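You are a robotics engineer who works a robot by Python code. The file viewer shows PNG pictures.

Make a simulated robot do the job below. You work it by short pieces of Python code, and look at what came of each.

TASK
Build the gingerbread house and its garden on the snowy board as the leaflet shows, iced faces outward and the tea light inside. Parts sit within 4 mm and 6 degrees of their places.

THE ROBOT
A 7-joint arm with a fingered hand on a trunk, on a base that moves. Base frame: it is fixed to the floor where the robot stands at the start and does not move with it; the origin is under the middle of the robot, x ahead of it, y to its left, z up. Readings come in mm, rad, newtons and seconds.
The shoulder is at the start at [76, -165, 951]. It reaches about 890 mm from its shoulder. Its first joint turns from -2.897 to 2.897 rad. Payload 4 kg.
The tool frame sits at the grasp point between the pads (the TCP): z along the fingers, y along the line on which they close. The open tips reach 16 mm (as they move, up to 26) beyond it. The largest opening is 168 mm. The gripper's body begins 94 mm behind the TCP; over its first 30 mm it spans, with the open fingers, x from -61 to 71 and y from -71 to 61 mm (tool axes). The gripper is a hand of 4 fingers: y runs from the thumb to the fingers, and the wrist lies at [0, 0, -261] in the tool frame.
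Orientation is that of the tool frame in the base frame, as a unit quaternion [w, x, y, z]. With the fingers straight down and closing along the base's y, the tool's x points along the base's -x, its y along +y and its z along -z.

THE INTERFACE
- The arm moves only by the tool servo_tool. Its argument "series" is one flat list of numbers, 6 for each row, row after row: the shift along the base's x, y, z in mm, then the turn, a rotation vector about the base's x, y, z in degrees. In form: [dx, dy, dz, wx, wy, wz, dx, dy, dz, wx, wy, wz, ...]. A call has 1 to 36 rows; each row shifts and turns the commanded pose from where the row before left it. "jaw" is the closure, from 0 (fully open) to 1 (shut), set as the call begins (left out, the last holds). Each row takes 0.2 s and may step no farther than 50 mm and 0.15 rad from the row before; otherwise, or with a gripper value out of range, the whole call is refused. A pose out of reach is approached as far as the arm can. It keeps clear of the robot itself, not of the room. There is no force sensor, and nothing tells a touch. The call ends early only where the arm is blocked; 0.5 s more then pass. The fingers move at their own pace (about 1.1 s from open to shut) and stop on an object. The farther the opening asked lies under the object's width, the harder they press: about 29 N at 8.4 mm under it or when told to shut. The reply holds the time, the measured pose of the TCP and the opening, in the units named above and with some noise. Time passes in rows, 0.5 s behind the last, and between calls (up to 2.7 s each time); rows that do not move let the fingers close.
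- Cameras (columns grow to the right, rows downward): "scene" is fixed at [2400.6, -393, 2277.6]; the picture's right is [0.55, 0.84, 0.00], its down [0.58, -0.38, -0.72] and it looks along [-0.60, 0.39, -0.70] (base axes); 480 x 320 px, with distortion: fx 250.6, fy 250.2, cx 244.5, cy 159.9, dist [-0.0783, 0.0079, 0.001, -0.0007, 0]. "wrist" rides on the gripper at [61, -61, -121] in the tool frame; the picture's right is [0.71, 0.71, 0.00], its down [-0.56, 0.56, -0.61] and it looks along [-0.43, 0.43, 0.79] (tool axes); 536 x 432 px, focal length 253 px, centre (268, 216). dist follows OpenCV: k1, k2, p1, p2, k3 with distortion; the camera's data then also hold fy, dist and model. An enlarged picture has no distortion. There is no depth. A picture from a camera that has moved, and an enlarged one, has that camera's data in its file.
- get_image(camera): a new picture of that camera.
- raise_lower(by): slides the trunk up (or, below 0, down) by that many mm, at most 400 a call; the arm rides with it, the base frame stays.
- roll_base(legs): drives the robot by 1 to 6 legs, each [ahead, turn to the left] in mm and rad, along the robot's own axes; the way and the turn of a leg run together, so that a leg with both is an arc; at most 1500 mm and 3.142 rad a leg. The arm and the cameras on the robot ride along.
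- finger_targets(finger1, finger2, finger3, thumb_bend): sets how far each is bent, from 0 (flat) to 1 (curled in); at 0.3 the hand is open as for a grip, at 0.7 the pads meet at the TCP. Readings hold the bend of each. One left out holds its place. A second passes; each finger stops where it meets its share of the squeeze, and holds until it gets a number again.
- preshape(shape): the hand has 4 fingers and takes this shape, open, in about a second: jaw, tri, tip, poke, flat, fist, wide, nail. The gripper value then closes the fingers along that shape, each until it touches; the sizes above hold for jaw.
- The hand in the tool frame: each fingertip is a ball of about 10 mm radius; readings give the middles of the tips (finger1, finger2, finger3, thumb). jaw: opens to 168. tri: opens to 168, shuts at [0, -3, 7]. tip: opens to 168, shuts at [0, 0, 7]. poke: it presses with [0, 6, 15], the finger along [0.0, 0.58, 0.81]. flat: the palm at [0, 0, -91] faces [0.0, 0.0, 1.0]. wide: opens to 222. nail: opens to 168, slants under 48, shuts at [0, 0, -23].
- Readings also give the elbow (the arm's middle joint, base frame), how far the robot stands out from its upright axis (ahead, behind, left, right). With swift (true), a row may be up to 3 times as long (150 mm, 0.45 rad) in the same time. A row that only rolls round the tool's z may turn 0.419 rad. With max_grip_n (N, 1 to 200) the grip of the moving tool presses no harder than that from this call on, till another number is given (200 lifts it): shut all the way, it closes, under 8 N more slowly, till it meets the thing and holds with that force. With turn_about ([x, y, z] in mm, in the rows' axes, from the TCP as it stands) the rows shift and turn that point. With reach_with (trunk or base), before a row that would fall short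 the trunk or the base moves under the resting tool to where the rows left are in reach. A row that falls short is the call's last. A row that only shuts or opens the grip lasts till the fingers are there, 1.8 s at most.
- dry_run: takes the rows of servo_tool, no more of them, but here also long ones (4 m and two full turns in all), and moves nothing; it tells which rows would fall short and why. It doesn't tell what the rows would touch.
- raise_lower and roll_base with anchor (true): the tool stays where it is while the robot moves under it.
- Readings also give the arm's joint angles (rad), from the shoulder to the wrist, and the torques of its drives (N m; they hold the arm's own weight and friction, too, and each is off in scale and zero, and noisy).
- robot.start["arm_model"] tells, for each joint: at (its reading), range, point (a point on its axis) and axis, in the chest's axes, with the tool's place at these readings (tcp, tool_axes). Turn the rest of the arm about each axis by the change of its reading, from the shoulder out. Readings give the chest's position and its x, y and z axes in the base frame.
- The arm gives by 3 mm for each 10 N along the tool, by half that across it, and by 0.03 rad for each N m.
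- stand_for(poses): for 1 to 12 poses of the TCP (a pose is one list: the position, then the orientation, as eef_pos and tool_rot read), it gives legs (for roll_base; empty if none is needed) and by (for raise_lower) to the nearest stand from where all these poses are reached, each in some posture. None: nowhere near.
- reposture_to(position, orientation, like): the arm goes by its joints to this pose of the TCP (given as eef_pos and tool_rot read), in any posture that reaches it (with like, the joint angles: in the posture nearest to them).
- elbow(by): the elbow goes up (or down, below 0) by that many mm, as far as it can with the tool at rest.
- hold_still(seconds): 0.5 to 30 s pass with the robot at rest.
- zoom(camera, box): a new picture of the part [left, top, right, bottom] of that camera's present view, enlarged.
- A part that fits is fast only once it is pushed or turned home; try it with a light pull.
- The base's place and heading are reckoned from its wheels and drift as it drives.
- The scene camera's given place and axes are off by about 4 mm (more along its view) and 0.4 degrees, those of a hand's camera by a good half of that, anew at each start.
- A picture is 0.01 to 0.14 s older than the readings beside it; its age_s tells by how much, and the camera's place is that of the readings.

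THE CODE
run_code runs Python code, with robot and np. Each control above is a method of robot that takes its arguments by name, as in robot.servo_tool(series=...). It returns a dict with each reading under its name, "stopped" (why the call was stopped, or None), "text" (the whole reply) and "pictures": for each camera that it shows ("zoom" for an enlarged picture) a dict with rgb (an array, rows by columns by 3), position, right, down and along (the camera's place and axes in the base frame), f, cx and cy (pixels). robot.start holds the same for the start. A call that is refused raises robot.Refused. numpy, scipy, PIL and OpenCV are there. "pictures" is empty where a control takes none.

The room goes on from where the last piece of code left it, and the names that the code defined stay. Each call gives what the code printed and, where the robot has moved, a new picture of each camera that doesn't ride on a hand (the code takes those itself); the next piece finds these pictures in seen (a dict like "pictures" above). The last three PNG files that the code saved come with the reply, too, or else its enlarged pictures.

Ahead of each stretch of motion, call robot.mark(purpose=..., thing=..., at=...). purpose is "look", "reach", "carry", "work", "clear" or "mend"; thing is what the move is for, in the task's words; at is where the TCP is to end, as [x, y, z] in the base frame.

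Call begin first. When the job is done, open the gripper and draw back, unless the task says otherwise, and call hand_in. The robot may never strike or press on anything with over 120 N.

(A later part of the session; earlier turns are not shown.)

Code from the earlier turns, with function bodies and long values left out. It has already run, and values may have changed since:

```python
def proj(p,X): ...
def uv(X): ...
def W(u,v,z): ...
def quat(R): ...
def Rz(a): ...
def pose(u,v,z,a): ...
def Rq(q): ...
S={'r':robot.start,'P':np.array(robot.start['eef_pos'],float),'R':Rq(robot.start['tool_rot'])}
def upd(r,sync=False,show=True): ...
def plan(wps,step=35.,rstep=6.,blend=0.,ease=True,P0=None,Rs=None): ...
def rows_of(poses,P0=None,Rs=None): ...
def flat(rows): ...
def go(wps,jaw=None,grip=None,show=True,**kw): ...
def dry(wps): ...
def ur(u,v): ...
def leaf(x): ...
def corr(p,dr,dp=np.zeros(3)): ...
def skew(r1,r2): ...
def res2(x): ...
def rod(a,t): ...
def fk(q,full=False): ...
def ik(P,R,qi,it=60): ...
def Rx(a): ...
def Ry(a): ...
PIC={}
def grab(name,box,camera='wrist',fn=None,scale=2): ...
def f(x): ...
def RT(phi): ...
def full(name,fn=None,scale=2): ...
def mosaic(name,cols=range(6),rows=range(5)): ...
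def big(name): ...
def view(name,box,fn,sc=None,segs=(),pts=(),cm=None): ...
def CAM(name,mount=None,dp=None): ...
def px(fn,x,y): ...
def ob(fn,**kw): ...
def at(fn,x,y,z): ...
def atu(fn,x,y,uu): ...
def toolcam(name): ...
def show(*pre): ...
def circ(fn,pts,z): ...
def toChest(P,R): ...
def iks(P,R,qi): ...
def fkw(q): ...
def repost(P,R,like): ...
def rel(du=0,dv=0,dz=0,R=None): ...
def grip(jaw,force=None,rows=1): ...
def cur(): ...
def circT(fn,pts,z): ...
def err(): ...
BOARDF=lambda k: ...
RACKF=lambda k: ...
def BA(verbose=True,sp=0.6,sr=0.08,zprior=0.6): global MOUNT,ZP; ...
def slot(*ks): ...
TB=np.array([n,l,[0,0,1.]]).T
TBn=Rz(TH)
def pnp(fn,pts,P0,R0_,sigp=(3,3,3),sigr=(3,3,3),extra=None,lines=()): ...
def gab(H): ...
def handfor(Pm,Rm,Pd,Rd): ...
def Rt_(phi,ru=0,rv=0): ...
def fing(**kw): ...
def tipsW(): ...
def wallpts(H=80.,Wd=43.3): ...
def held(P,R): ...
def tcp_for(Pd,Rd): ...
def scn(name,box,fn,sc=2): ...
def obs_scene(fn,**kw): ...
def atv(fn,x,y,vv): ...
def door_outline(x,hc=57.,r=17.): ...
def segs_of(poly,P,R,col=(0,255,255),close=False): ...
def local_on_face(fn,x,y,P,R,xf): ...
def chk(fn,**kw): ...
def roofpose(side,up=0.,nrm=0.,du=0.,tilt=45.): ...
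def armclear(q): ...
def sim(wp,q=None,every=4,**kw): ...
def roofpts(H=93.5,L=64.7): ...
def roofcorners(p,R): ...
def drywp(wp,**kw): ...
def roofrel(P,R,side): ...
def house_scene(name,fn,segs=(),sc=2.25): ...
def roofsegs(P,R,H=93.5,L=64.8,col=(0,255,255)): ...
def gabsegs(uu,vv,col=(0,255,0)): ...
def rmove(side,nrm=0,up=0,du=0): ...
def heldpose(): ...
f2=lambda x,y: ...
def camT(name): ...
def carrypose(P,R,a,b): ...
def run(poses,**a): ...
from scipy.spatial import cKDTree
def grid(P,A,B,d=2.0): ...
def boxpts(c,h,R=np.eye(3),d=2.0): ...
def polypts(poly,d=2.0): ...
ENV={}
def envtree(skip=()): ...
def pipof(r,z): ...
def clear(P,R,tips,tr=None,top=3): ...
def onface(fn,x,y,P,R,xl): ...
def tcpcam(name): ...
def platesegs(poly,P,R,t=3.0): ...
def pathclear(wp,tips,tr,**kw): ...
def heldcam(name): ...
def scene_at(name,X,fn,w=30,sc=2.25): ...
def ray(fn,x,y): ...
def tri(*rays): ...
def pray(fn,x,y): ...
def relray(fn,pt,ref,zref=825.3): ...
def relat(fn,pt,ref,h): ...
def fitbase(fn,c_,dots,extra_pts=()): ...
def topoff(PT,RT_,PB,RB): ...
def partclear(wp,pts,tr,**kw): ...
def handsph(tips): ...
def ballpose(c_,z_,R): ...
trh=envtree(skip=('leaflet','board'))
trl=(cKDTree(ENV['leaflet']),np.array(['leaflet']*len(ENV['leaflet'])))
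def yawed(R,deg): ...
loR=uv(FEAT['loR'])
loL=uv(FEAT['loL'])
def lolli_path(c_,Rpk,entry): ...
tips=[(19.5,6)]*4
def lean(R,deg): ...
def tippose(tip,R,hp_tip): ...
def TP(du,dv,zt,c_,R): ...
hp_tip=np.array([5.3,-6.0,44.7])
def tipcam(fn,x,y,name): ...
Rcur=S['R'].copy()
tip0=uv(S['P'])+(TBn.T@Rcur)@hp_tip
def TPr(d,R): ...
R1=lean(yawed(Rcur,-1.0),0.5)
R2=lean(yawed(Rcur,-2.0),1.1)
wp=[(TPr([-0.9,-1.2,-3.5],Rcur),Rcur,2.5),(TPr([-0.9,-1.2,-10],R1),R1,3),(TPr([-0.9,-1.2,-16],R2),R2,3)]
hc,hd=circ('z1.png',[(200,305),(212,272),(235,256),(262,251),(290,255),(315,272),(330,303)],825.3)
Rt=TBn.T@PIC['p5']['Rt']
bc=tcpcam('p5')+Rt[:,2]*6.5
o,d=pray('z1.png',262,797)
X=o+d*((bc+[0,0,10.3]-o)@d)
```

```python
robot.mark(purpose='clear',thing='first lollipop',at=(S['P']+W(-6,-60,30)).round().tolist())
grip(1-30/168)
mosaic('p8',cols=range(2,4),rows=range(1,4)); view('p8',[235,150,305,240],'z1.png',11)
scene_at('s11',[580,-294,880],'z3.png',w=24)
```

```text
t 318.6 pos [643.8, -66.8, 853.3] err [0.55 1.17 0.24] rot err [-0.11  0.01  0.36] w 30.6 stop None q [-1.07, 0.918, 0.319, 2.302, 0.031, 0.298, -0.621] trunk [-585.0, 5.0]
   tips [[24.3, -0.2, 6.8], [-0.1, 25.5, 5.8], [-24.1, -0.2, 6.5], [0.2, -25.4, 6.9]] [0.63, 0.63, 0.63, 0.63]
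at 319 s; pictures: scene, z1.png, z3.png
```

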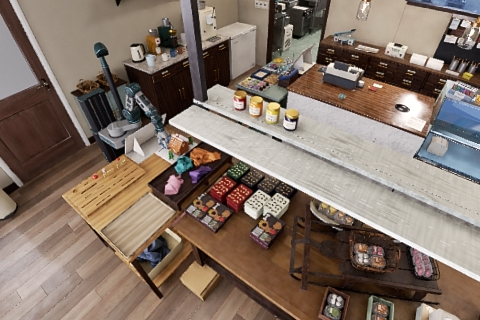

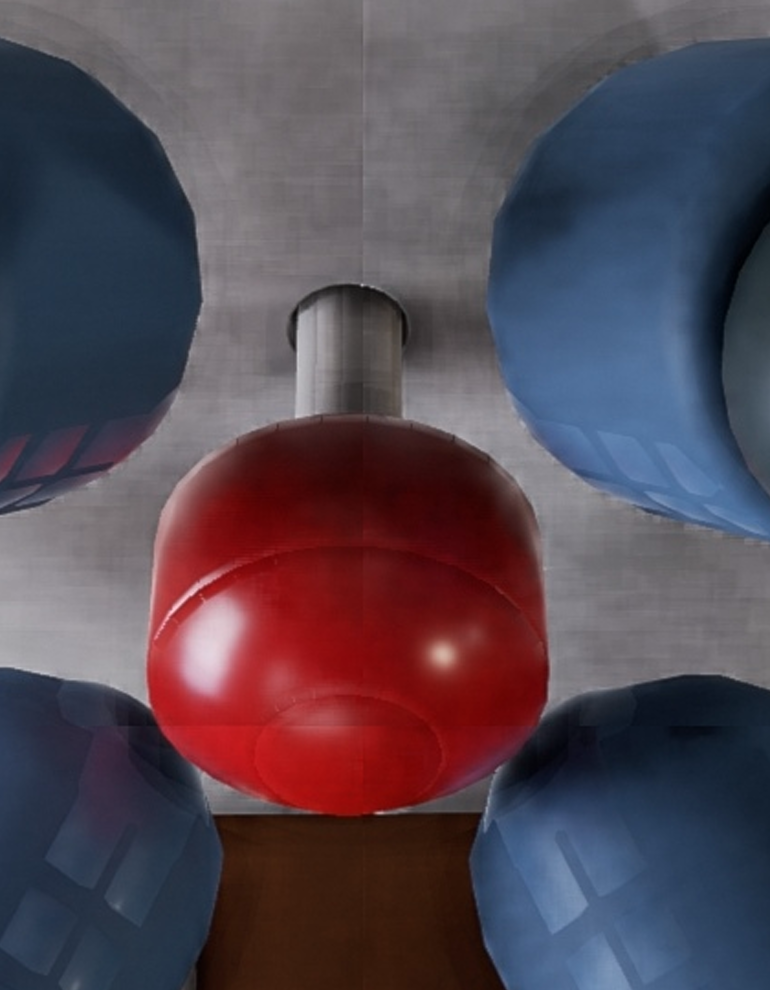

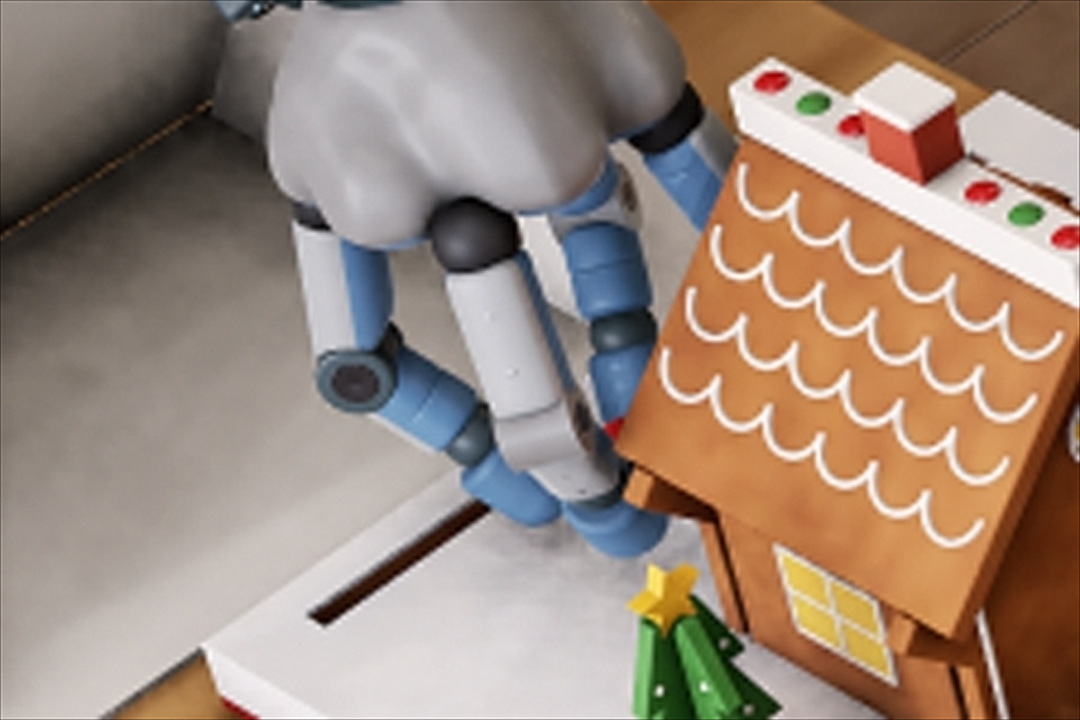

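```python
def revolve(c_,prof):
    out=[]
    for (r0_,z0_),(r1_,z1_) in zip(prof[:-1],prof[1:]):
        for t in np.linspace(0,1,int(np.hypot(r1_-r0_,z1_-z0_)/1.5)+2):
            rr,zz=r0_+(r1_-r0_)*t,z0_+(z1_-z0_)*t
            out+=[(c_[0]+rr*np.cos(a),c_[1]+rr*np.sin(a),zz) for a in np.linspace(0,2*np.pi,int(rr*4)+3)]
    return np.array(out)
LOLLI=[(3.1,825),(3.1,838),(11,842),(11,852.5),(4.5,857.5),(0,858)]
Pn=uv(S['P']); bc=Pn+(TBn.T@S['R'])[:,2]*6.5; print(bc)
ENV['lolliR']=revolve([577.7,-294.7],LOLLI)
ENV['leaflet']=ENV['leaflet']
trh=envtree(skip=('leaflet','board','lolliR')); tro=(cKDTree(ENV['lolliR']),np.array(['lolli']*len(ENV['lolliR'])))
def report(ps,tips,trs):
    for p_,R_ in ps: print(uv(p_).round(),*[[(float(a),b,c) for a,b,c in clear(uv(p_),R_,tips,t_,1)][0] for t_ in trs])
Rc_=S['R'].copy(); Rex=lean(yawed(Rc_,2),1.5)
Rl2=Rt_(-222,0,14); L2=np.array([350.4,-654.2,848.]); Pg=ballpose(L2,848,Rl2); ax_=(TBn.T@Rl2)[:,2]
wpA=[(TB@(Pn+[-1,0,10]),Rc_,6),(TB@(Pn+[-4,0,20]),lean(Rc_,0.5),7),(TB@(Pn+[-8,-10,29]),Rex,10),(TB@(Pn+[-8,-55,33]),Rex,20),(W(590,-440,905),yawed(Rex,-5),30)]
report(plan(wpA,blend=0.2),[(25,6)]*4,(trh,trl,tro))
```

```text
[ 576.36 -296.15  846.72]
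[ 575. -296.  855.] (4.1, 'f3 dist 0.7', 'roof-1') (16.7, 'body', 'leaflet') (1.5, 'f2 dist 0.0', 'lolli')
[ 574. -296.  860.] (4.9, 'f3 dist 0.7', 'roof-1') (17.4, 'body', 'leaflet') (2.3, 'f2 dist 0.0', 'lolli')
[ 573. -296.  866.] (5.9, 'f2 prox', 'roof-1') (17.6, 'body', 'leaflet') (5.4, 'f2 dist 0.0', 'lolli')
[ 571. -297.  872.] (5.1, 'f2 prox', 'roof-1') (18.6, 'body', 'leaflet') (9.0, 'f2 dist 0.0', 'lolli')
[ 568. -303.  878.] (3.3, 'f2 dist 1.0', 'roof-1') (18.7, 'cam', 'leaflet') (10.8, 'f2 dist 0.0', 'lolli')
[ 567. -315.  882.] (2.9, 'f2 dist 1.0', 'roof-1') (15.6, 'cam', 'leaflet') (13.0, 'f2 dist 0.0', 'lolli')
[ 567. -333.  884.] (5.0, 'f2 dist 1.0', 'roof-1') (14.4, 'cam', 'leaflet') (20.4, 'f2 dist 0.0', 'lolli')
[ 569. -355.  887.] (14.2, 'f2 dist 0.4', 'roof-1') (14.7, 'cam', 'leaflet') (36.3, 'f2 dist 0.0', 'lolli')
[ 575. -381.  892.] (26.4, 'f2 dist 0.3', 'roof-1') (17.1, 'cam', 'leaflet') (57.0, 'f1 dist 0.1', 'lolli')
[ 582. -409.  898.] (50.5, 'f2 dist 0.3', 'gables') (20.4, 'cam', 'leaflet') (81.5, 'f1 dist 0.1', 'lolli')
[ 588. -431.  903.] (63.9, 'f2 dist 0.9', 'topR') (23.2, 'cam', 'leaflet') (102.6, 'f1 dist 0.2', 'lolli')
[ 590. -440.  905.] (65.8, 'f2 dist 0.9', 'topR') (24.3, 'cam', 'leaflet') (110.8, 'f1 dist 0.2', 'lolli')
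at 319 s; pictures: none, as the robot has not moved
```

```python
print(at('z4.png',298,270,820.4),at('z4.png',490,267,820.4))
Rex=lean(yawed(Rc_,2),0.3)
wpA=[(TB@(Pn+[-0.5,0,10]),Rc_,6),(TB@(Pn+[-4,0,20]),Rc_,7),(TB@(Pn+[-8.5,-10,29]),Rex,10),(TB@(Pn+[-8.5,-55,33]),Rex,20),(W(590,-440,905),yawed(Rex,-5),30)]
pa=plan(wpA,blend=0.2); report(pa[3:8],[(25,6)]*4,(trh,trl,tro))
wpB=[(W(600,-500,920),yawed(Rl2,165)),(W(600,-610,945),yawed(Rl2,115)),(W(500,-705,945),yawed(Rl2,55)),(TB@(Pg+[35,-12,72]),yawed(Rl2,6)),(TB@(Pg-ax_*34),Rl2,22),(TB@Pg,Rl2,12)]
pb=plan(wpB,blend=0.5,rstep=8,P0=pa[-1][0],Rs=pa[-1][1]); print(len(pa),len(pb))
print(min(float(clear(uv(p_),R_,[(31,7)]*4,trl,1)[0][0]) for p_,R_ in pb))
robot.mark(purpose='clear',thing='first lollipop',at=pa[-1][0].round().tolist())
run(pa)
r=robot.dry_run(series=flat(rows_of(pb))); print(r['text'][:200])
scene_at('s11',[580,-294,880],'z3.png',w=24)
mosaic('p9'); view('p9',[330,40,536,260],'z2.png',4.5)
```

```text
[ 350.48 -653.29  820.4 ] [ 348.62 -718.76  820.4 ]
[ 571. -297.  872.] (5.4, 'f2 prox', 'roof-1') (16.8, 'body', 'leaflet') (9.1, 'f1 dist 0.0', 'lolli')
[ 568. -302.  878.] (4.2, 'f2 dist 1.0', 'roof-1') (16.4, 'body', 'leaflet') (11.0, 'f2 dist 0.0', 'lolli')
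[ 566. -315.  882.] (4.5, 'f2 dist 1.0', 'roof-1') (14.5, 'cam', 'leaflet') (13.3, 'f2 dist 0.0', 'lolli')
[ 566. -333.  884.] (6.7, 'f2 dist 1.0', 'roof-1') (13.3, 'cam', 'leaflet') (20.5, 'f2 dist 0.0', 'lolli')
[ 568. -355.  887.] (15.2, 'f2 dist 0.4', 'roof-1') (13.6, 'cam', 'leaflet') (36.3, 'f2 dist 0.0', 'lolli')
12 29
23.8
t 321.4 pos [709.4, -196.3, 904.5] err [ 0.24  0.2  -0.5 ] rot err [-0.19 -0.15  0.41] w 30.7 stop None q [-0.771, 1.052, 0.093, 2.363, -0.063, 0.469, -0.958] trunk [-585.0, 5.0]
every row is in reach
fingertips at the last pose, as now bent (base frame): [[586.0, -491.0, 843.0], [555.0, -505.0, 853.0], [541.0, -473.0, 852.0], [572.0, -458.0, 844.0]]
at 321 s; pictures: scene, z3.png, z2.png
```

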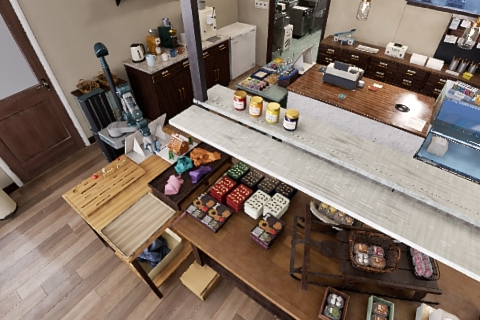

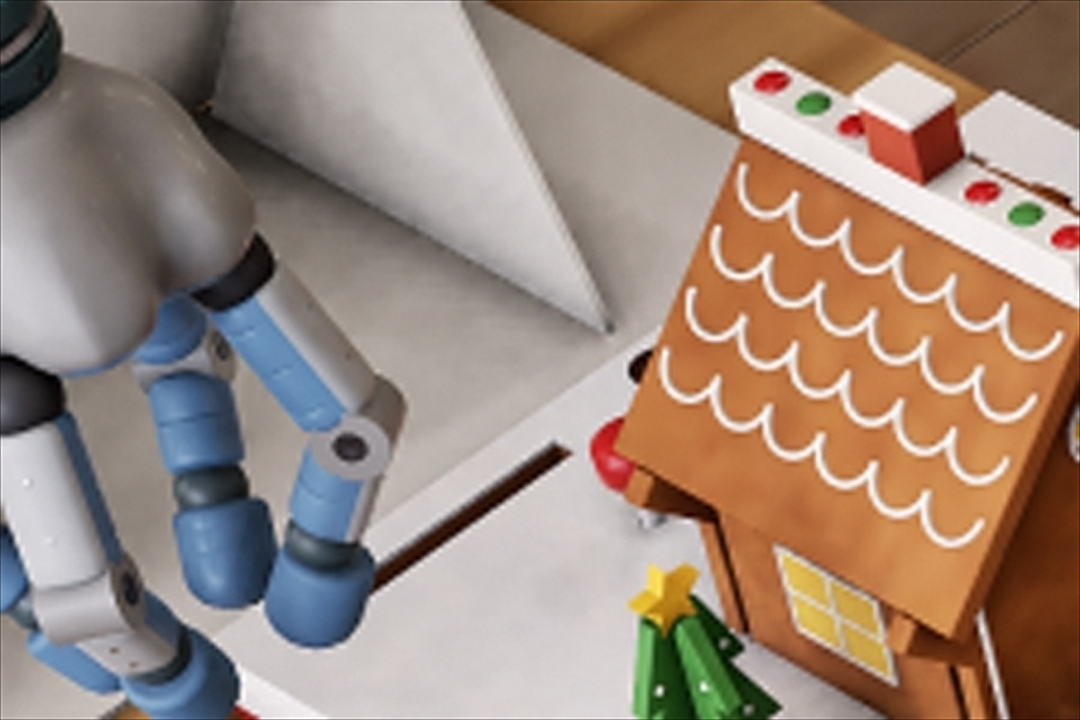

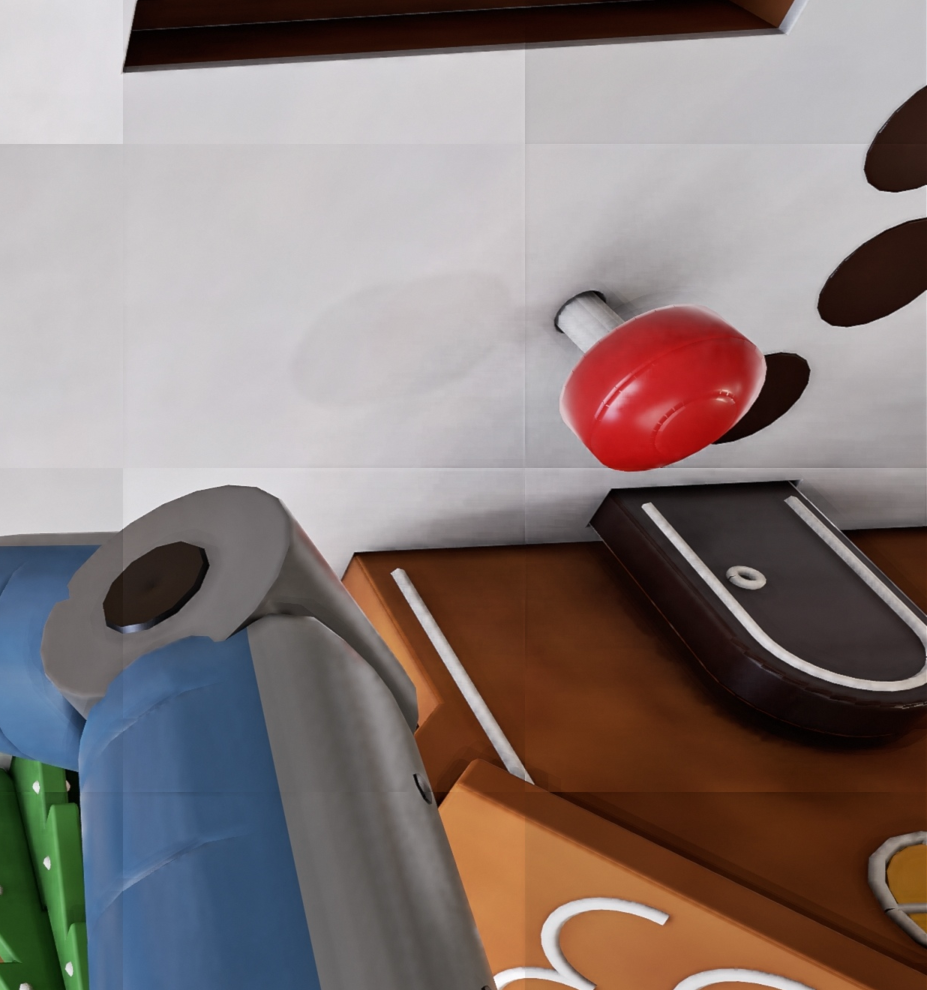

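```python
robot.mark(purpose='reach',thing='second lollipop',at=pb[-1][0].round().tolist())
run(pb,jaw=1-43/168,max_grip_n=10)
mosaic('q1'); view('q1',[235,150,305,240],'z1.png',11); view('q1',[0,0,536,360],'z2.png',2)
print(tcpcam('q1'),cur(),uv(S['P']))
```

```text
t 327.5 pos [565.2, -480.3, 854.2] err [ 0.34  2.   -0.11] rot err [ 0.24 -0.01  0.21] w 42.1 stop None q [-0.52, 1.585, 0.288, 2.36, 0.255, 0.6, 1.112] trunk [-585.0, 5.0]
[ 352.11 -652.3   855.03] [ 352.9  -652.24  854.2 ] [ 351.86 -653.98  854.31]
at 328 s; pictures: scene, z1.png, z2.png
```

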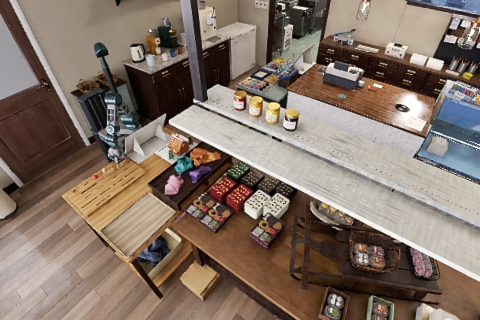

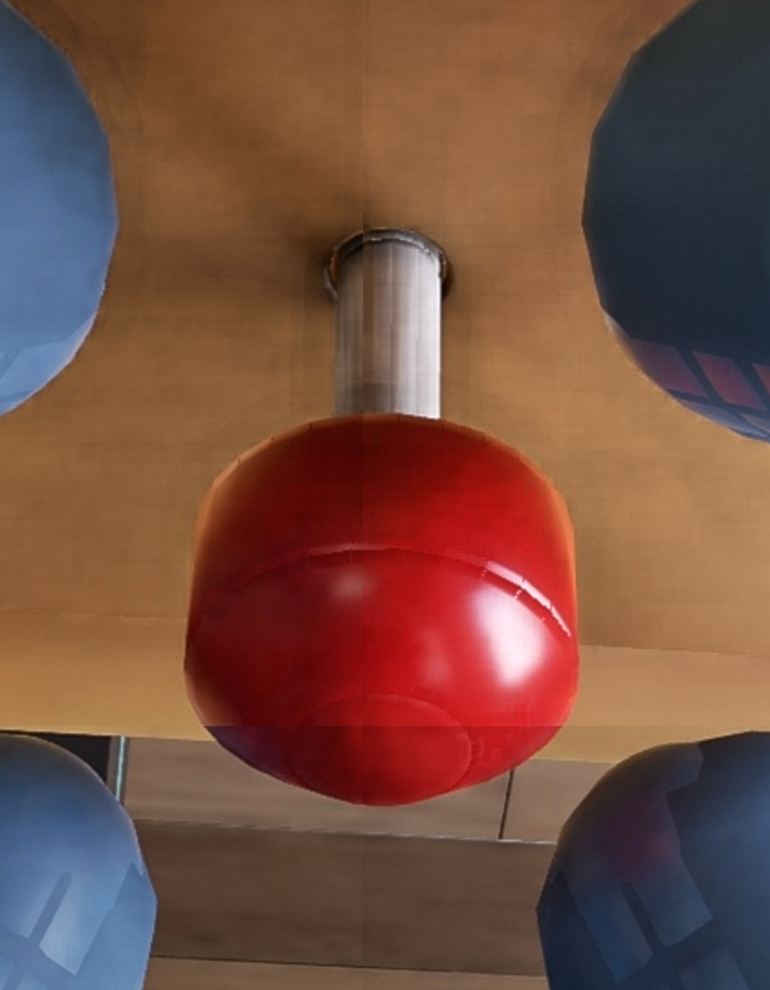

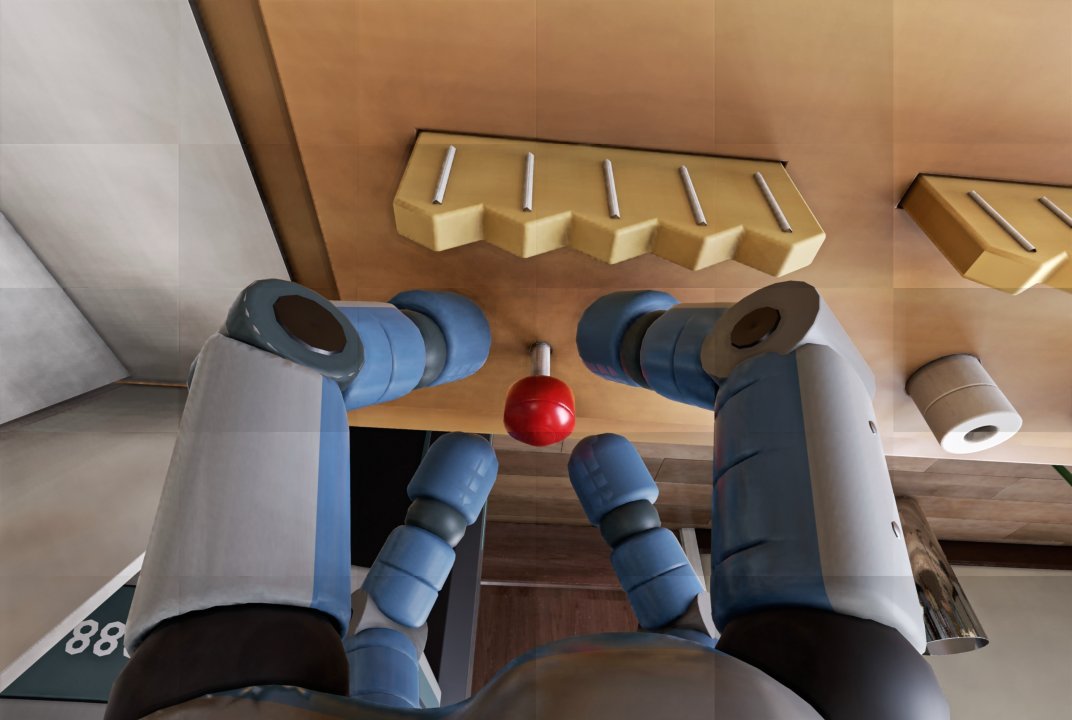

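```python
hc,hd=circ('z1.png',[(323,275),(333,250),(358,233),(388,228),(418,235),(442,253),(453,278),(445,298),(333,297)],820.4); print('hole',hc,hd)
bc=tcpcam('q1')+(TBn.T@PIC['q1']['Rt'])[:,2]*6.5; d_=np.array([hc[0],hc[1],848.])-bc; print(d_)
go([rel(-1.0,-1.9,0)],ease=False)
grip(1.0,10,rows=1)
mosaic('q2',cols=range(2,4),rows=range(1,4)); view('q2',[235,150,305,240],'z2.png',11)
Rpk=S['R'].copy(); hp_tip=np.array([5.8,-6.4,44.7])
def stick(P,R):
    Rt=TBn.T@R; a=P+Rt@hp_tip; b=P+Rt@[0,0,6.5]; X=np.array([a+(b-a)*t for t in np.linspace(0,1,10)]); d=tro[0].query(X)[0]-np.array([1,3,3,3,3,3,3,8,11,11]); return round(float(d.min()),1)
tips=[(19.5,6)]*4
for ln in (0,2,4,6):
    R=lean(yawed(Rpk,176),ln)
    for du in (-12,-16,-20):
        for zt in (831,836):
            Ps=[tippose([loR[0]+du,v_,zt],R,hp_tip) for v_ in np.arange(-370,-208,4)]
            print(ln,du,zt,[min(float(clear(P,R,tips,t_,1)[0][0]) for P in Ps) for t_ in (trh,trl,tro)],min(stick(P,R) for P in Ps))
```

```text
hole [ 347.9  -654.57] 8.097707640901271
[-2.65 -2.29 -0.72]
t 328.2 pos [566.5, -482.9, 854.6] err [1.89 1.53 0.29] rot err [ 0.22 -0.12  0.21] w 42.1 stop None q [-0.555, 1.628, 0.305, 2.328, 0.258, 0.614, 1.1] trunk [-585.0, 5.0]
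t 330.0 pos [566.6, -482.5, 854.5] err [1.99 1.93 0.19] rot err [ 0.24 -0.01  0.21] w 19.0 stop None q [-0.555, 1.628, 0.305, 2.328, 0.258, 0.614, 1.1] trunk [-585.0, 5.0]
   tips [[17.9, -0.3, 6.3], [-0.4, 20.6, 6.1], [-16.9, 0.4, 5.8], [0.5, -17.5, 5.6]] [0.66, 0.65, 0.66, 0.66]
0 -12 831 [9.5, 1.1, 5.8] -1.8
0 -12 836 [9.6, 2.8, 10.8] -1.9
0 -16 831 [13.5, -2.7, 6.0] 2.1
0 -16 836 [13.6, -1.0, 11.0] 1.9
0 -20 831 [17.5, -6.4, 6.5] 5.0
0 -20 836 [17.6, -4.7, 11.4] 5.9
2 -12 831 [6.0, 7.3, 5.5] -2.4
2 -12 836 [6.0, 9.0, 10.5] -2.1
2 -16 831 [10.0, 3.6, 5.4] 1.5
2 -16 836 [10.0, 5.3, 10.4] 1.6
2 -20 831 [14.0, -0.2, 5.8] 4.2
2 -20 836 [14.0, 1.5, 10.8] 5.5
4 -12 831 [2.6, 13.6, 5.2] -2.7
4 -12 836 [2.6, 15.4, 10.1] -2.4
4 -16 831 [6.5, 9.9, 4.8] 0.7
4 -16 836 [6.6, 11.6, 9.8] 1.0
4 -20 831 [10.5, 6.1, 5.2] 3.5
4 -20 836 [10.6, 7.9, 10.1] 4.9
6 -12 831 [-0.9, 20.0, 4.8] -2.5
6 -12 836 [-0.9, 19.7, 9.7] -2.7
6 -16 831 [3.1, 16.3, 4.3] -0.1
6 -16 836 [3.1, 16.3, 9.3] 0.4
6 -20 831 [7.1, 12.5, 4.4] 2.8
6 -20 836 [7.1, 12.8, 9.4] 4.3
at 330 s; pictures: scene, z2.png
```

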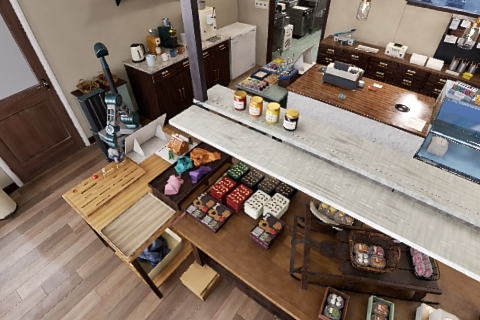

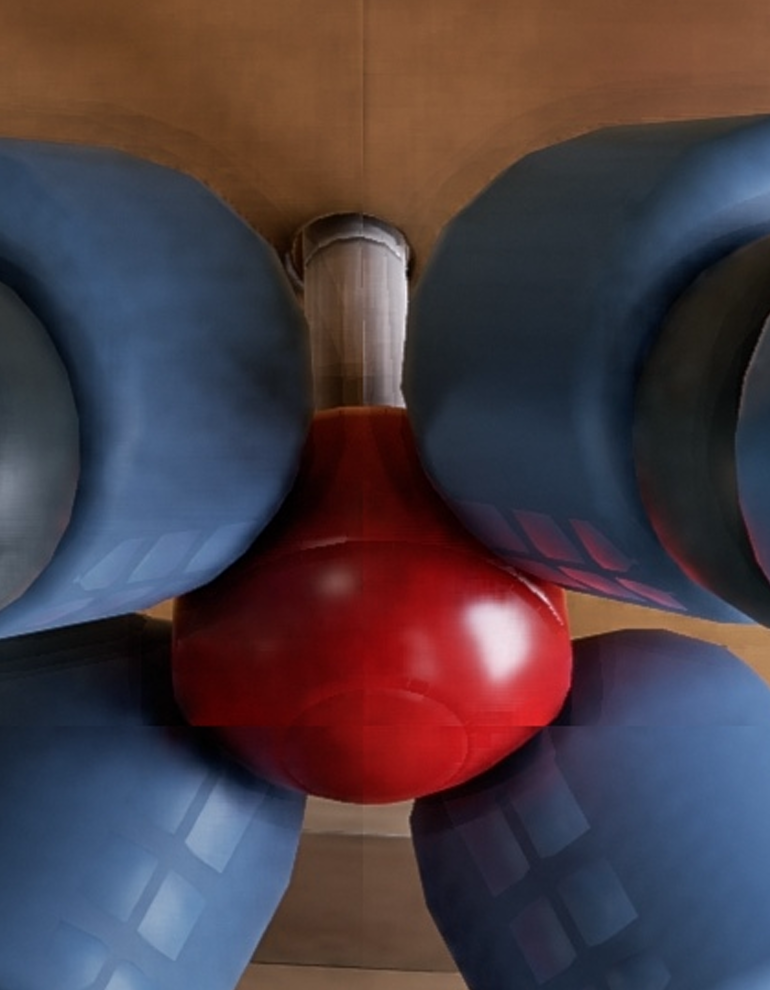

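```python
for ln in (6,10,14):
    R=lean(yawed(Rpk,177),ln)
    for du in (-20,-26,-32,-38):
        for zt in (838,868):
            Ps=[tippose([loR[0]+du,v_,zt],R,hp_tip) for v_ in np.arange(-370,-208,4)]
            print(ln,du,zt,[min(float(clear(P,R,tips,t_,1)[0][0]) for P in Ps) for t_ in (trh,trl,tro)],min(stick(P,R) for P in Ps))
```

```text
6 -20 838 [7.9, 11.8, 11.4] 4.6
6 -20 868 [8.2, -3.2, 41.3] 16.6
6 -26 838 [13.9, 6.6, 12.2] 10.5
6 -26 868 [14.2, -8.4, 41.9] 20.3
6 -32 838 [19.9, 1.4, 14.1] 15.9
6 -32 868 [20.2, -13.2, 42.8] 24.8
6 -38 838 [25.9, -3.8, 17.2] 20.2
6 -38 868 [26.2, -16.3, 44.3] 29.8
10 -20 838 [1.0, 18.1, 10.0] 3.7
10 -20 868 [1.4, 3.1, 40.0] 16.6
10 -26 838 [7.0, 13.0, 10.5] 9.3
10 -26 868 [7.4, -2.1, 40.3] 20.3
10 -32 838 [13.0, 7.7, 11.8] 14.2
10 -32 868 [13.4, -7.2, 41.0] 24.8
10 -38 838 [19.0, 2.5, 14.5] 18.2
10 -38 868 [19.4, -12.2, 42.2] 29.7
14 -20 838 [-5.6, 25.2, 8.7] 2.5
14 -20 868 [-5.2, 10.3, 38.6] 16.6
14 -26 838 [0.4, 20.1, 8.8] 8.1
14 -26 868 [0.8, 5.0, 38.6] 20.3
14 -32 838 [6.4, 14.9, 9.6] 12.3
14 -32 868 [6.8, -0.2, 39.2] 24.8
14 -38 838 [12.4, 9.7, 11.8] 16.2
14 -38 868 [12.8, -5.3, 40.2] 29.4
at 330 s; pictures: none, as the robot has not moved
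```

```python
Rtg=yawed(Rpk,176); Rps=lean(Rtg,6); Rmid=lean(Rtg,2.5)
cc=[loR[0],0]
wp1=[(S['P']+[0,0,18],Rpk,8),(S['P']+W(5,-8,62),yawed(Rpk,6),26),(W(490,-705,945),yawed(Rpk,55)),(W(600,-610,945),yawed(Rpk,115)),(W(595,-490,915),lean(yawed(Rpk,170),3))]
wp2=[(TP(-20,-400,842,cc,Rps),Rps,30),(TP(-24,-345,837,cc,Rps),Rps,28),(TP(-24,-275,837,cc,Rps),Rps,22),(TP(-14,-240,833,cc,Rmid),Rmid,14),(TP(-6,-9,831,loL,Rtg),Rtg,11),(TP(-1,0,830,loL,Rtg),Rtg,5)]
ps=plan(wp1+wp2,blend=0.3,rstep=8); print(len(ps))
for i,(p_,R_) in enumerate(ps):
    if i>22 or i%3==0: print(i,uv(p_).round(),*[[(float(a),b,c) for a,b,c in clear(uv(p_),R_,tips,t_,1)][0] for t_ in (trh,trl,tro)],stick(uv(p_),R_))
sim(wp1+wp2,every=4,blend=0.3,rstep=8); r=drywp(wp1+wp2,blend=0.3,rstep=8)
```

```text
42
0 [ 351. -656.  857.] (334.5, 'cam', 'topR') (40.9, 'f4 prox', 'leaflet') (341.8, 'f4 dist 1.0', 'lolli') 405.3
3 [ 353. -660.  893.] (338.3, 'cam', 'topR') (34.9, 'f4 dist 1.0', 'leaflet') (348.9, 'f4 dist 1.0', 'lolli') 408.4
6 [ 400. -677.  926.] (310.8, 'cam', 'topR') (42.6, 'f4 dist 1.0', 'leaflet') (348.8, 'f4 dist 1.0', 'lolli') 405.8
9 [ 465. -697.  940.] (283.0, 'cam', 'topR') (60.6, 'f4 prox', 'leaflet') (341.3, 'cam', 'lolli') 404.5
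12 [ 517. -682.  945.] (251.4, 'cam', 'topR') (57.2, 'f4 prox', 'leaflet') (310.8, 'cam', 'lolli') 380.1
15 [ 560. -644.  945.] (225.0, 'f1 dist 1.0', 'topR') (57.1, 'f4 prox', 'leaflet') (277.8, 'cam', 'lolli') 339.4
18 [ 597. -605.  943.] (177.5, 'f1 dist 1.0', 'topR') (64.1, 'cam', 'leaflet') (254.0, 'f1 dist 1.0', 'lolli') 300.9
21 [ 597. -554.  931.] (149.1, 'f1 dist 1.0', 'topR') (37.6, 'cam', 'leaflet') (203.9, 'f1 dist 1.0', 'lolli') 248.3
23 [ 596. -520.  922.] (123.7, 'f2 dist 1.0', 'topR') (27.6, 'cam', 'leaflet') (176.9, 'f1 dist 1.0', 'lolli') 212.5
24 [ 595. -502.  918.] (105.6, 'f2 dist 1.0', 'topR') (25.1, 'cam', 'leaflet') (165.2, 'f1 dist 0.9', 'lolli') 194.4
25 [ 591. -481.  912.] (89.4, 'f2 dist 0.9', 'topR') (22.7, 'cam', 'leaflet') (149.5, 'f1 dist 0.9', 'lolli') 172.4
26 [ 582. -456.  905.] (77.6, 'f2 dist 0.9', 'topR') (18.9, 'cam', 'leaflet') (128.4, 'f1 dist 0.4', 'lolli') 145.5
27 [ 572. -430.  897.] (70.1, 'f2 dist 0.9', 'roof-1') (14.6, 'cam', 'leaflet') (104.1, 'f1 dist 0.2', 'lolli') 117.7
28 [ 563. -403.  890.] (47.3, 'f2 dist 0.9', 'roof-1') (11.0, 'cam', 'leaflet') (78.4, 'f2 dist 0.1', 'lolli') 90.7
29 [ 559. -376.  885.] (29.1, 'f2 dist 0.9', 'roof-1') (9.3, 'cam', 'leaflet') (52.2, 'f2 dist 0.1', 'lolli') 64.5
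30 [ 557. -349.  883.] (15.9, 'f2 dist 1.0', 'roof-1') (8.9, 'cam', 'leaflet') (30.5, 'f2 dist 0.0', 'lolli') 40.4
31 [ 556. -326.  882.] (11.3, 'f2 dist 1.0', 'roof-1') (8.8, 'cam', 'leaflet') (15.2, 'f2 dist 0.0', 'lolli') 21.7
32 [ 556. -304.  882.] (12.2, 'f2 dist 1.0', 'roof-1') (8.7, 'cam', 'leaflet') (11.0, 'f2 dist 0.0', 'lolli') 10.6
33 [ 557. -283.  882.] (12.6, 'f2 dist 1.0', 'roof1') (9.0, 'cam', 'leaflet') (11.2, 'f3 dist 0.0', 'lolli') 10.8
34 [ 558. -266.  881.] (10.9, 'f2 dist 1.0', 'roof1') (10.2, 'cam', 'leaflet') (13.2, 'f3 dist 0.0', 'lolli') 18.6
35 [ 561. -252.  880.] (10.0, 'f2 dist 1.0', 'roof1') (11.9, 'cam', 'leaflet') (19.9, 'f3 dist 0.0', 'lolli') 27.2
36 [ 564. -240.  879.] (8.7, 'f3 dist 1.0', 'roof-1') (7.7, 'cam', 'leaflet') (28.0, 'f3 dist 0.0', 'lolli') 37.0
37 [ 567. -228.  877.] (7.0, 'f3 dist 1.0', 'roof-1') (9.2, 'cam', 'leaflet') (36.2, 'f3 dist 0.1', 'lolli') 46.5
38 [ 570. -220.  877.] (6.7, 'f3 dist 1.0', 'roof-1') (13.8, 'cam', 'leaflet') (43.6, 'f3 dist 0.1', 'lolli') 54.4
39 [ 573. -214.  876.] (7.2, 'f3 dist 1.0', 'roof-1') (15.3, 'body', 'leaflet') (48.5, 'f4 dist 0.1', 'lolli') 59.8
40 [ 574. -211.  876.] (6.7, 'f3 prox', 'roof1') (17.0, 'body', 'leaflet') (51.0, 'f4 dist 0.1', 'lolli') 63.0
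41 [ 575. -209.  875.] (5.7, 'f3 prox', 'roof1') (17.6, 'body', 'leaflet') (52.0, 'f4 dist 0.1', 'lolli') 64.2
0 [ 350.86 -655.88  856.69] [-0.55  1.63  0.3   2.33  0.26  0.62  1.1 ] 0.0 leaflet 105
4 [ 361.3  -664.69  911.85] [-0.56  1.6   0.15  2.26  0.32  0.8   0.93] 0.0 leaflet 109
8 [ 443.32 -690.57  935.04] [-0.56  1.39  0.2   2.09  0.37  0.83  0.55] 0.0 leaflet 102
12 [ 516.52 -681.72  945.  ] [-0.58  1.26  0.22  2.02  0.33  0.79  0.17] 0.0 leaflet 106
16 [ 574.38 -631.75  945.  ] [-0.64  1.18  0.2   2.05  0.24  0.72 -0.17] 0.0 leaflet 111
20 [ 598.19 -571.25  935.36] [-0.69  1.15  0.16  2.14  0.11  0.63 -0.54] 0.0 leaflet 115
24 [ 595.15 -502.3   918.09] [-0.73  1.13  0.12  2.25 -0.01  0.57 -0.94] 0.0 leaflet 103
28 [ 563.3  -402.79  889.73] [-0.9   1.06  0.13  2.35 -0.    0.51 -0.91] 0.0 leaflet 75
32 [ 556.24 -303.89  882.45] [-1.07  0.93  0.21  2.28  0.04  0.51 -0.64] 0.0 leaflet 68
36 [ 563.64 -239.52  878.62] [-1.18  0.85  0.29  2.19  0.09  0.47 -0.48] 0.0 leaflet 62
40 [ 574.42 -210.58  875.6 ] [-1.21  0.8   0.35  2.13  0.13  0.44 -0.41] 0.0 leaflet 63
end [ 575.14 -209.28  875.45] [-1.21  0.8   0.35  2.13  0.13  0.44 -0.41] 0.0 63
42 rows
every row is in reach
at 330 s; pictures: scene
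```

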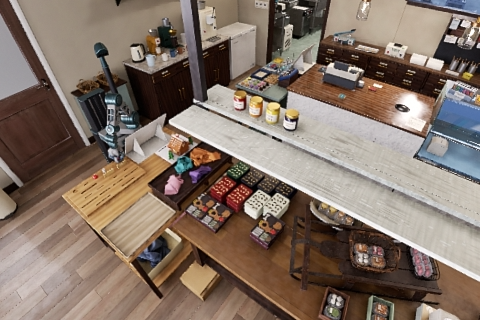

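```python
robot.mark(purpose='carry',thing='second lollipop',at=TP(0,0,809,loL,Rtg).round().tolist())
wpa=wp1+[(W(578,-445,902),lean(yawed(Rpk,175),5),25)]
go(wpa,blend=0.3,rstep=8)
print(cur(),uv(S['P']),uv(np.array(S['r']['elbow'])),armclear(np.array(S['r']['joint angles'])))
mosaic('q3',cols=range(2,4),rows=range(1,4)); view('q3',[245,150,290,230],'z1.png',12)
scene_at('s11',[578,-445,870],'z3.png',w=12)
```

```text
t 336.3 pos [699.9, -204.9, 900.1] err [ 0.11  0.6  -1.9 ] rot err [ 0.03  0.06 -0.12] w 17.7 stop None q [-0.803, 1.077, 0.129, 2.32, -0.021, 0.541, -1.0] trunk [-585.0, 5.0]
[ 578.13 -444.33  900.1 ] [ 577.81 -444.85  902.  ] [ 333.12 -385.31 1355.1 ] 90.05844900230043
at 336 s; pictures: scene, z1.png, z3.png
```

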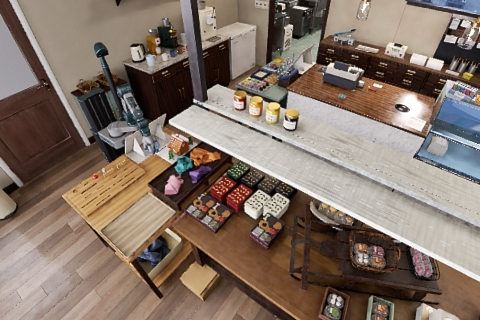

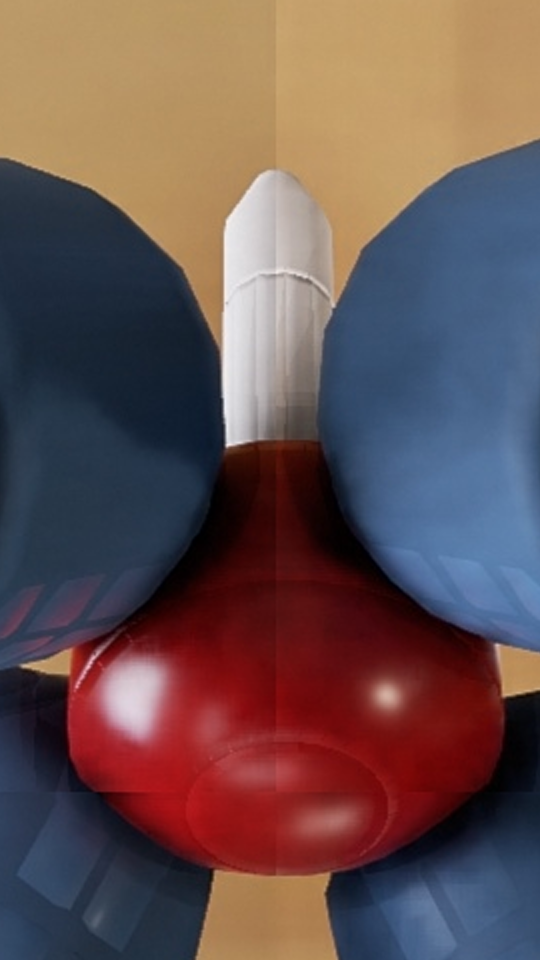

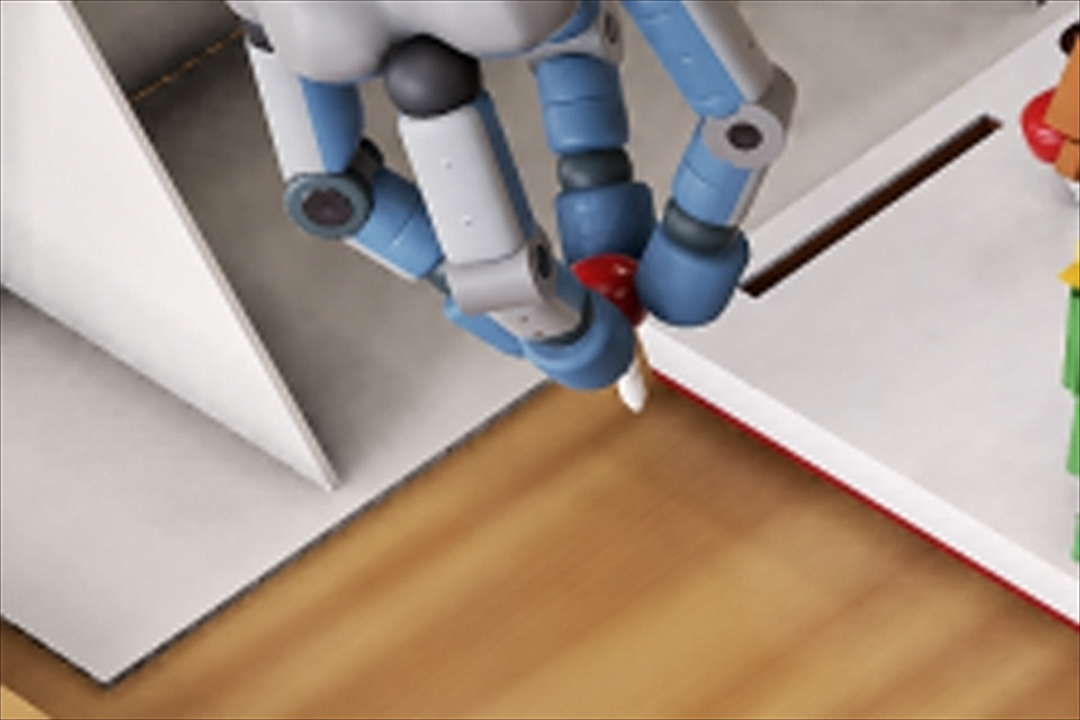

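```python
X,e=tri(pray('z1.png',276,178),pray('z3.png',636,411)); Rt3=TBn.T@PIC['q3']['Rt']; print(Rt3.T@(X-tcpcam('q3')),e)
hp_tip=np.array([5.3,-6.0,44.7]); Xt=tipcam('z1.png',276,178,'q3'); hp_tip=Rt3.T@(Xt-tcpcam('q3')); print(hp_tip)
wp2=[(TP(-20,-400,843,cc,Rps),Rps,28),(TP(-24,-345,837.5,cc,Rps),Rps,26),(TP(-24,-275,837.5,cc,Rps),Rps,22),(TP(-14,-240,833.5,cc,Rmid),Rmid,14),(TP(-6,-9,831.5,loL,Rtg),Rtg,11),(TP(-1,-1,830,loL,Rtg),Rtg,5)]
ps=plan(wp2,blend=0.3)
print([min(float(clear(uv(p_),R_,tips,t_,1)[0][0]) for p_,R_ in ps) for t_ in (trh,trl,tro)],min(stick(uv(p_),R_) for p_,R_ in ps))
run(ps)
print(cur(),uv(S['P']))
mosaic('q4'); view('q4',[0,0,536,400],'z1.png',2.0)
view('q4',[245,140,290,200],'z2.png',15)
scene_at('s11',[580,-260,880],'z3.png',w=24)
```

```text
[ 5.35 -4.97 45.68] [0.23, 0.23]
[ 5.82 -5.13 44.58]
[7.1, 7.1, 11.5] 10.6
t 340.0 pos [611.1, 12.2, 875.3] err [-0.79  1.12  0.17] rot err [-0.04  0.    0.11] w 17.8 stop None q [-1.215, 0.805, 0.356, 2.133, 0.124, 0.433, -0.412] trunk [-585.0, 5.0]
[ 573.96 -209.85  875.3 ] [ 574.3  -211.18  875.13]
at 340 s; pictures: scene, z1.png, z2.png, z3.png
```

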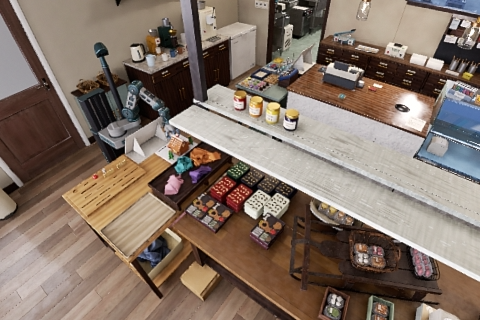

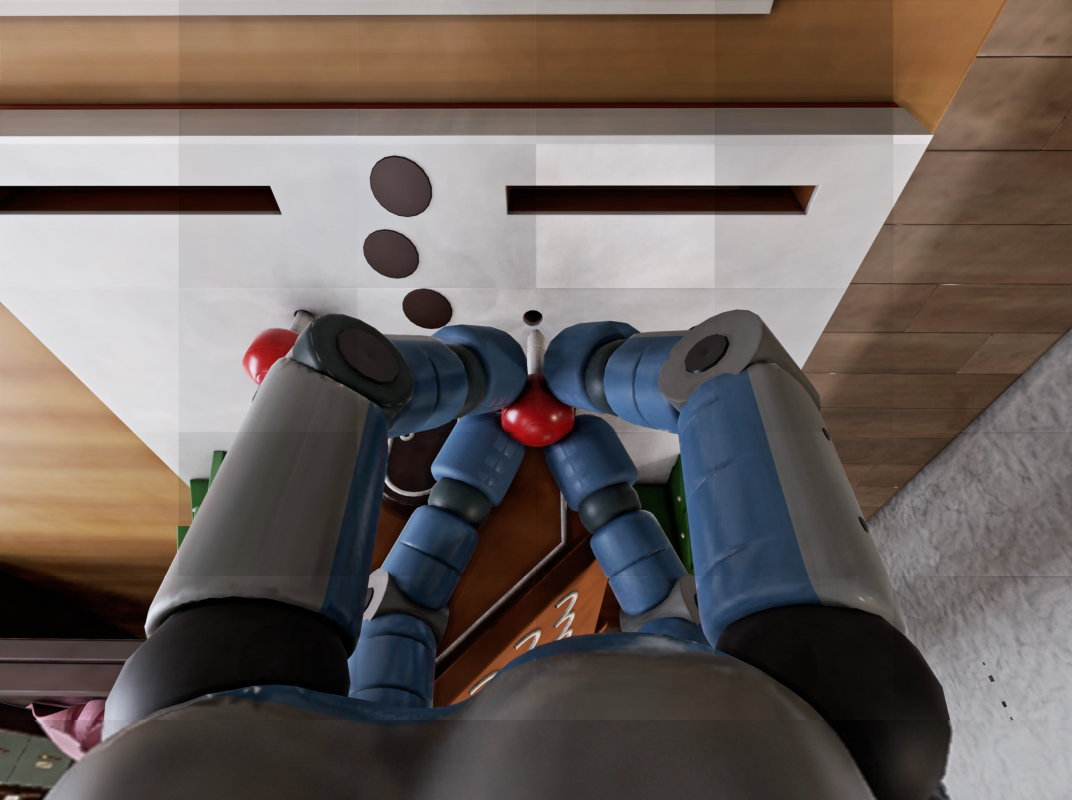

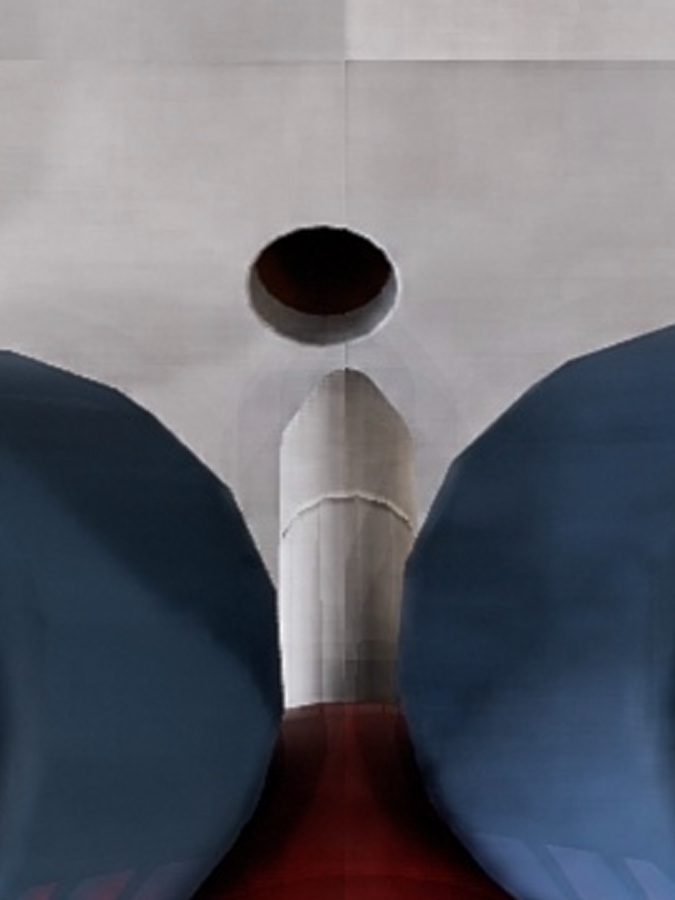

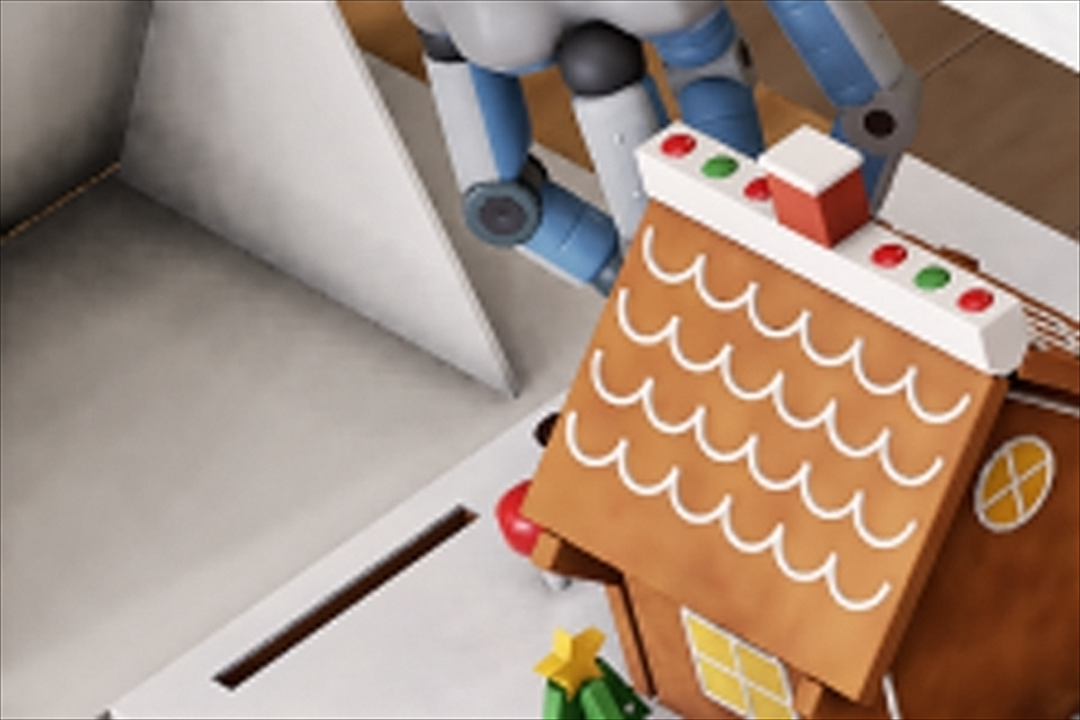

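```python
hc,hd=circ('z2.png',[(246,287),(266,247),(324,225),(381,247),(401,287),(378,328),(324,346),(268,328)],825.3); print(hc,hd)
Xt=tipcam('z2.png',346,380,'q4'); off=Xt[:2]-hc; print(Xt,off)
Rcur=S['R'].copy(); tip0=uv(S['P'])+(TBn.T@Rcur)@hp_tip
cu,cv=-off[0]+0.4,-off[1]
R1=lean(yawed(Rcur,1.0),0.5); R2=lean(yawed(Rcur,2.0),1.2)
wp=[(TPr([cu,cv,-3.5],Rcur),Rcur,2.5),(TPr([cu,cv,-10],R1),R1,3),(TPr([cu,cv,-19],R2),R2,3)]
report(plan(wp)[1::2],tips,(trh,trl))
if np.abs(off).max()<3:
    go(wp)
    mosaic('q5',cols=range(2,4),rows=range(1,4)); view('q5',[245,150,290,230],'z1.png',12); print(tcpcam('q5'),cur())
```

```text
[ 578.43 -210.72] 7.381513053297958
[ 580.58 -209.6   829.59] [2.15 1.12]
[ 573. -212.  873.] (9.3, 'f3 dist 1.0', 'roof-1') (14.8, 'body', 'leaflet')
[ 573. -212.  868.] (9.7, 'f2 dist 0.7', 'roof1') (14.1, 'body', 'leaflet')
[ 573. -212.  862.] (8.7, 'f2 dist 0.8', 'roof1') (15.1, 'body', 'leaflet')
[ 573. -212.  857.] (7.1, 'f2 dist 0.9', 'roof1') (14.7, 'cam', 'leaflet')
t 342.3 pos [611.3, 12.1, 855.9] err [-0.08  2.47 -0.29] rot err [ 0.09 -0.26  0.37] w 17.5 stop None q [-1.197, 0.794, 0.407, 2.138, 0.106, 0.389, -0.445] trunk [-585.0, 5.0]
[ 574.59 -210.07  857.02] [ 574.11 -210.01  855.9 ]
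at 342 s; pictures: scene, z1.png
```

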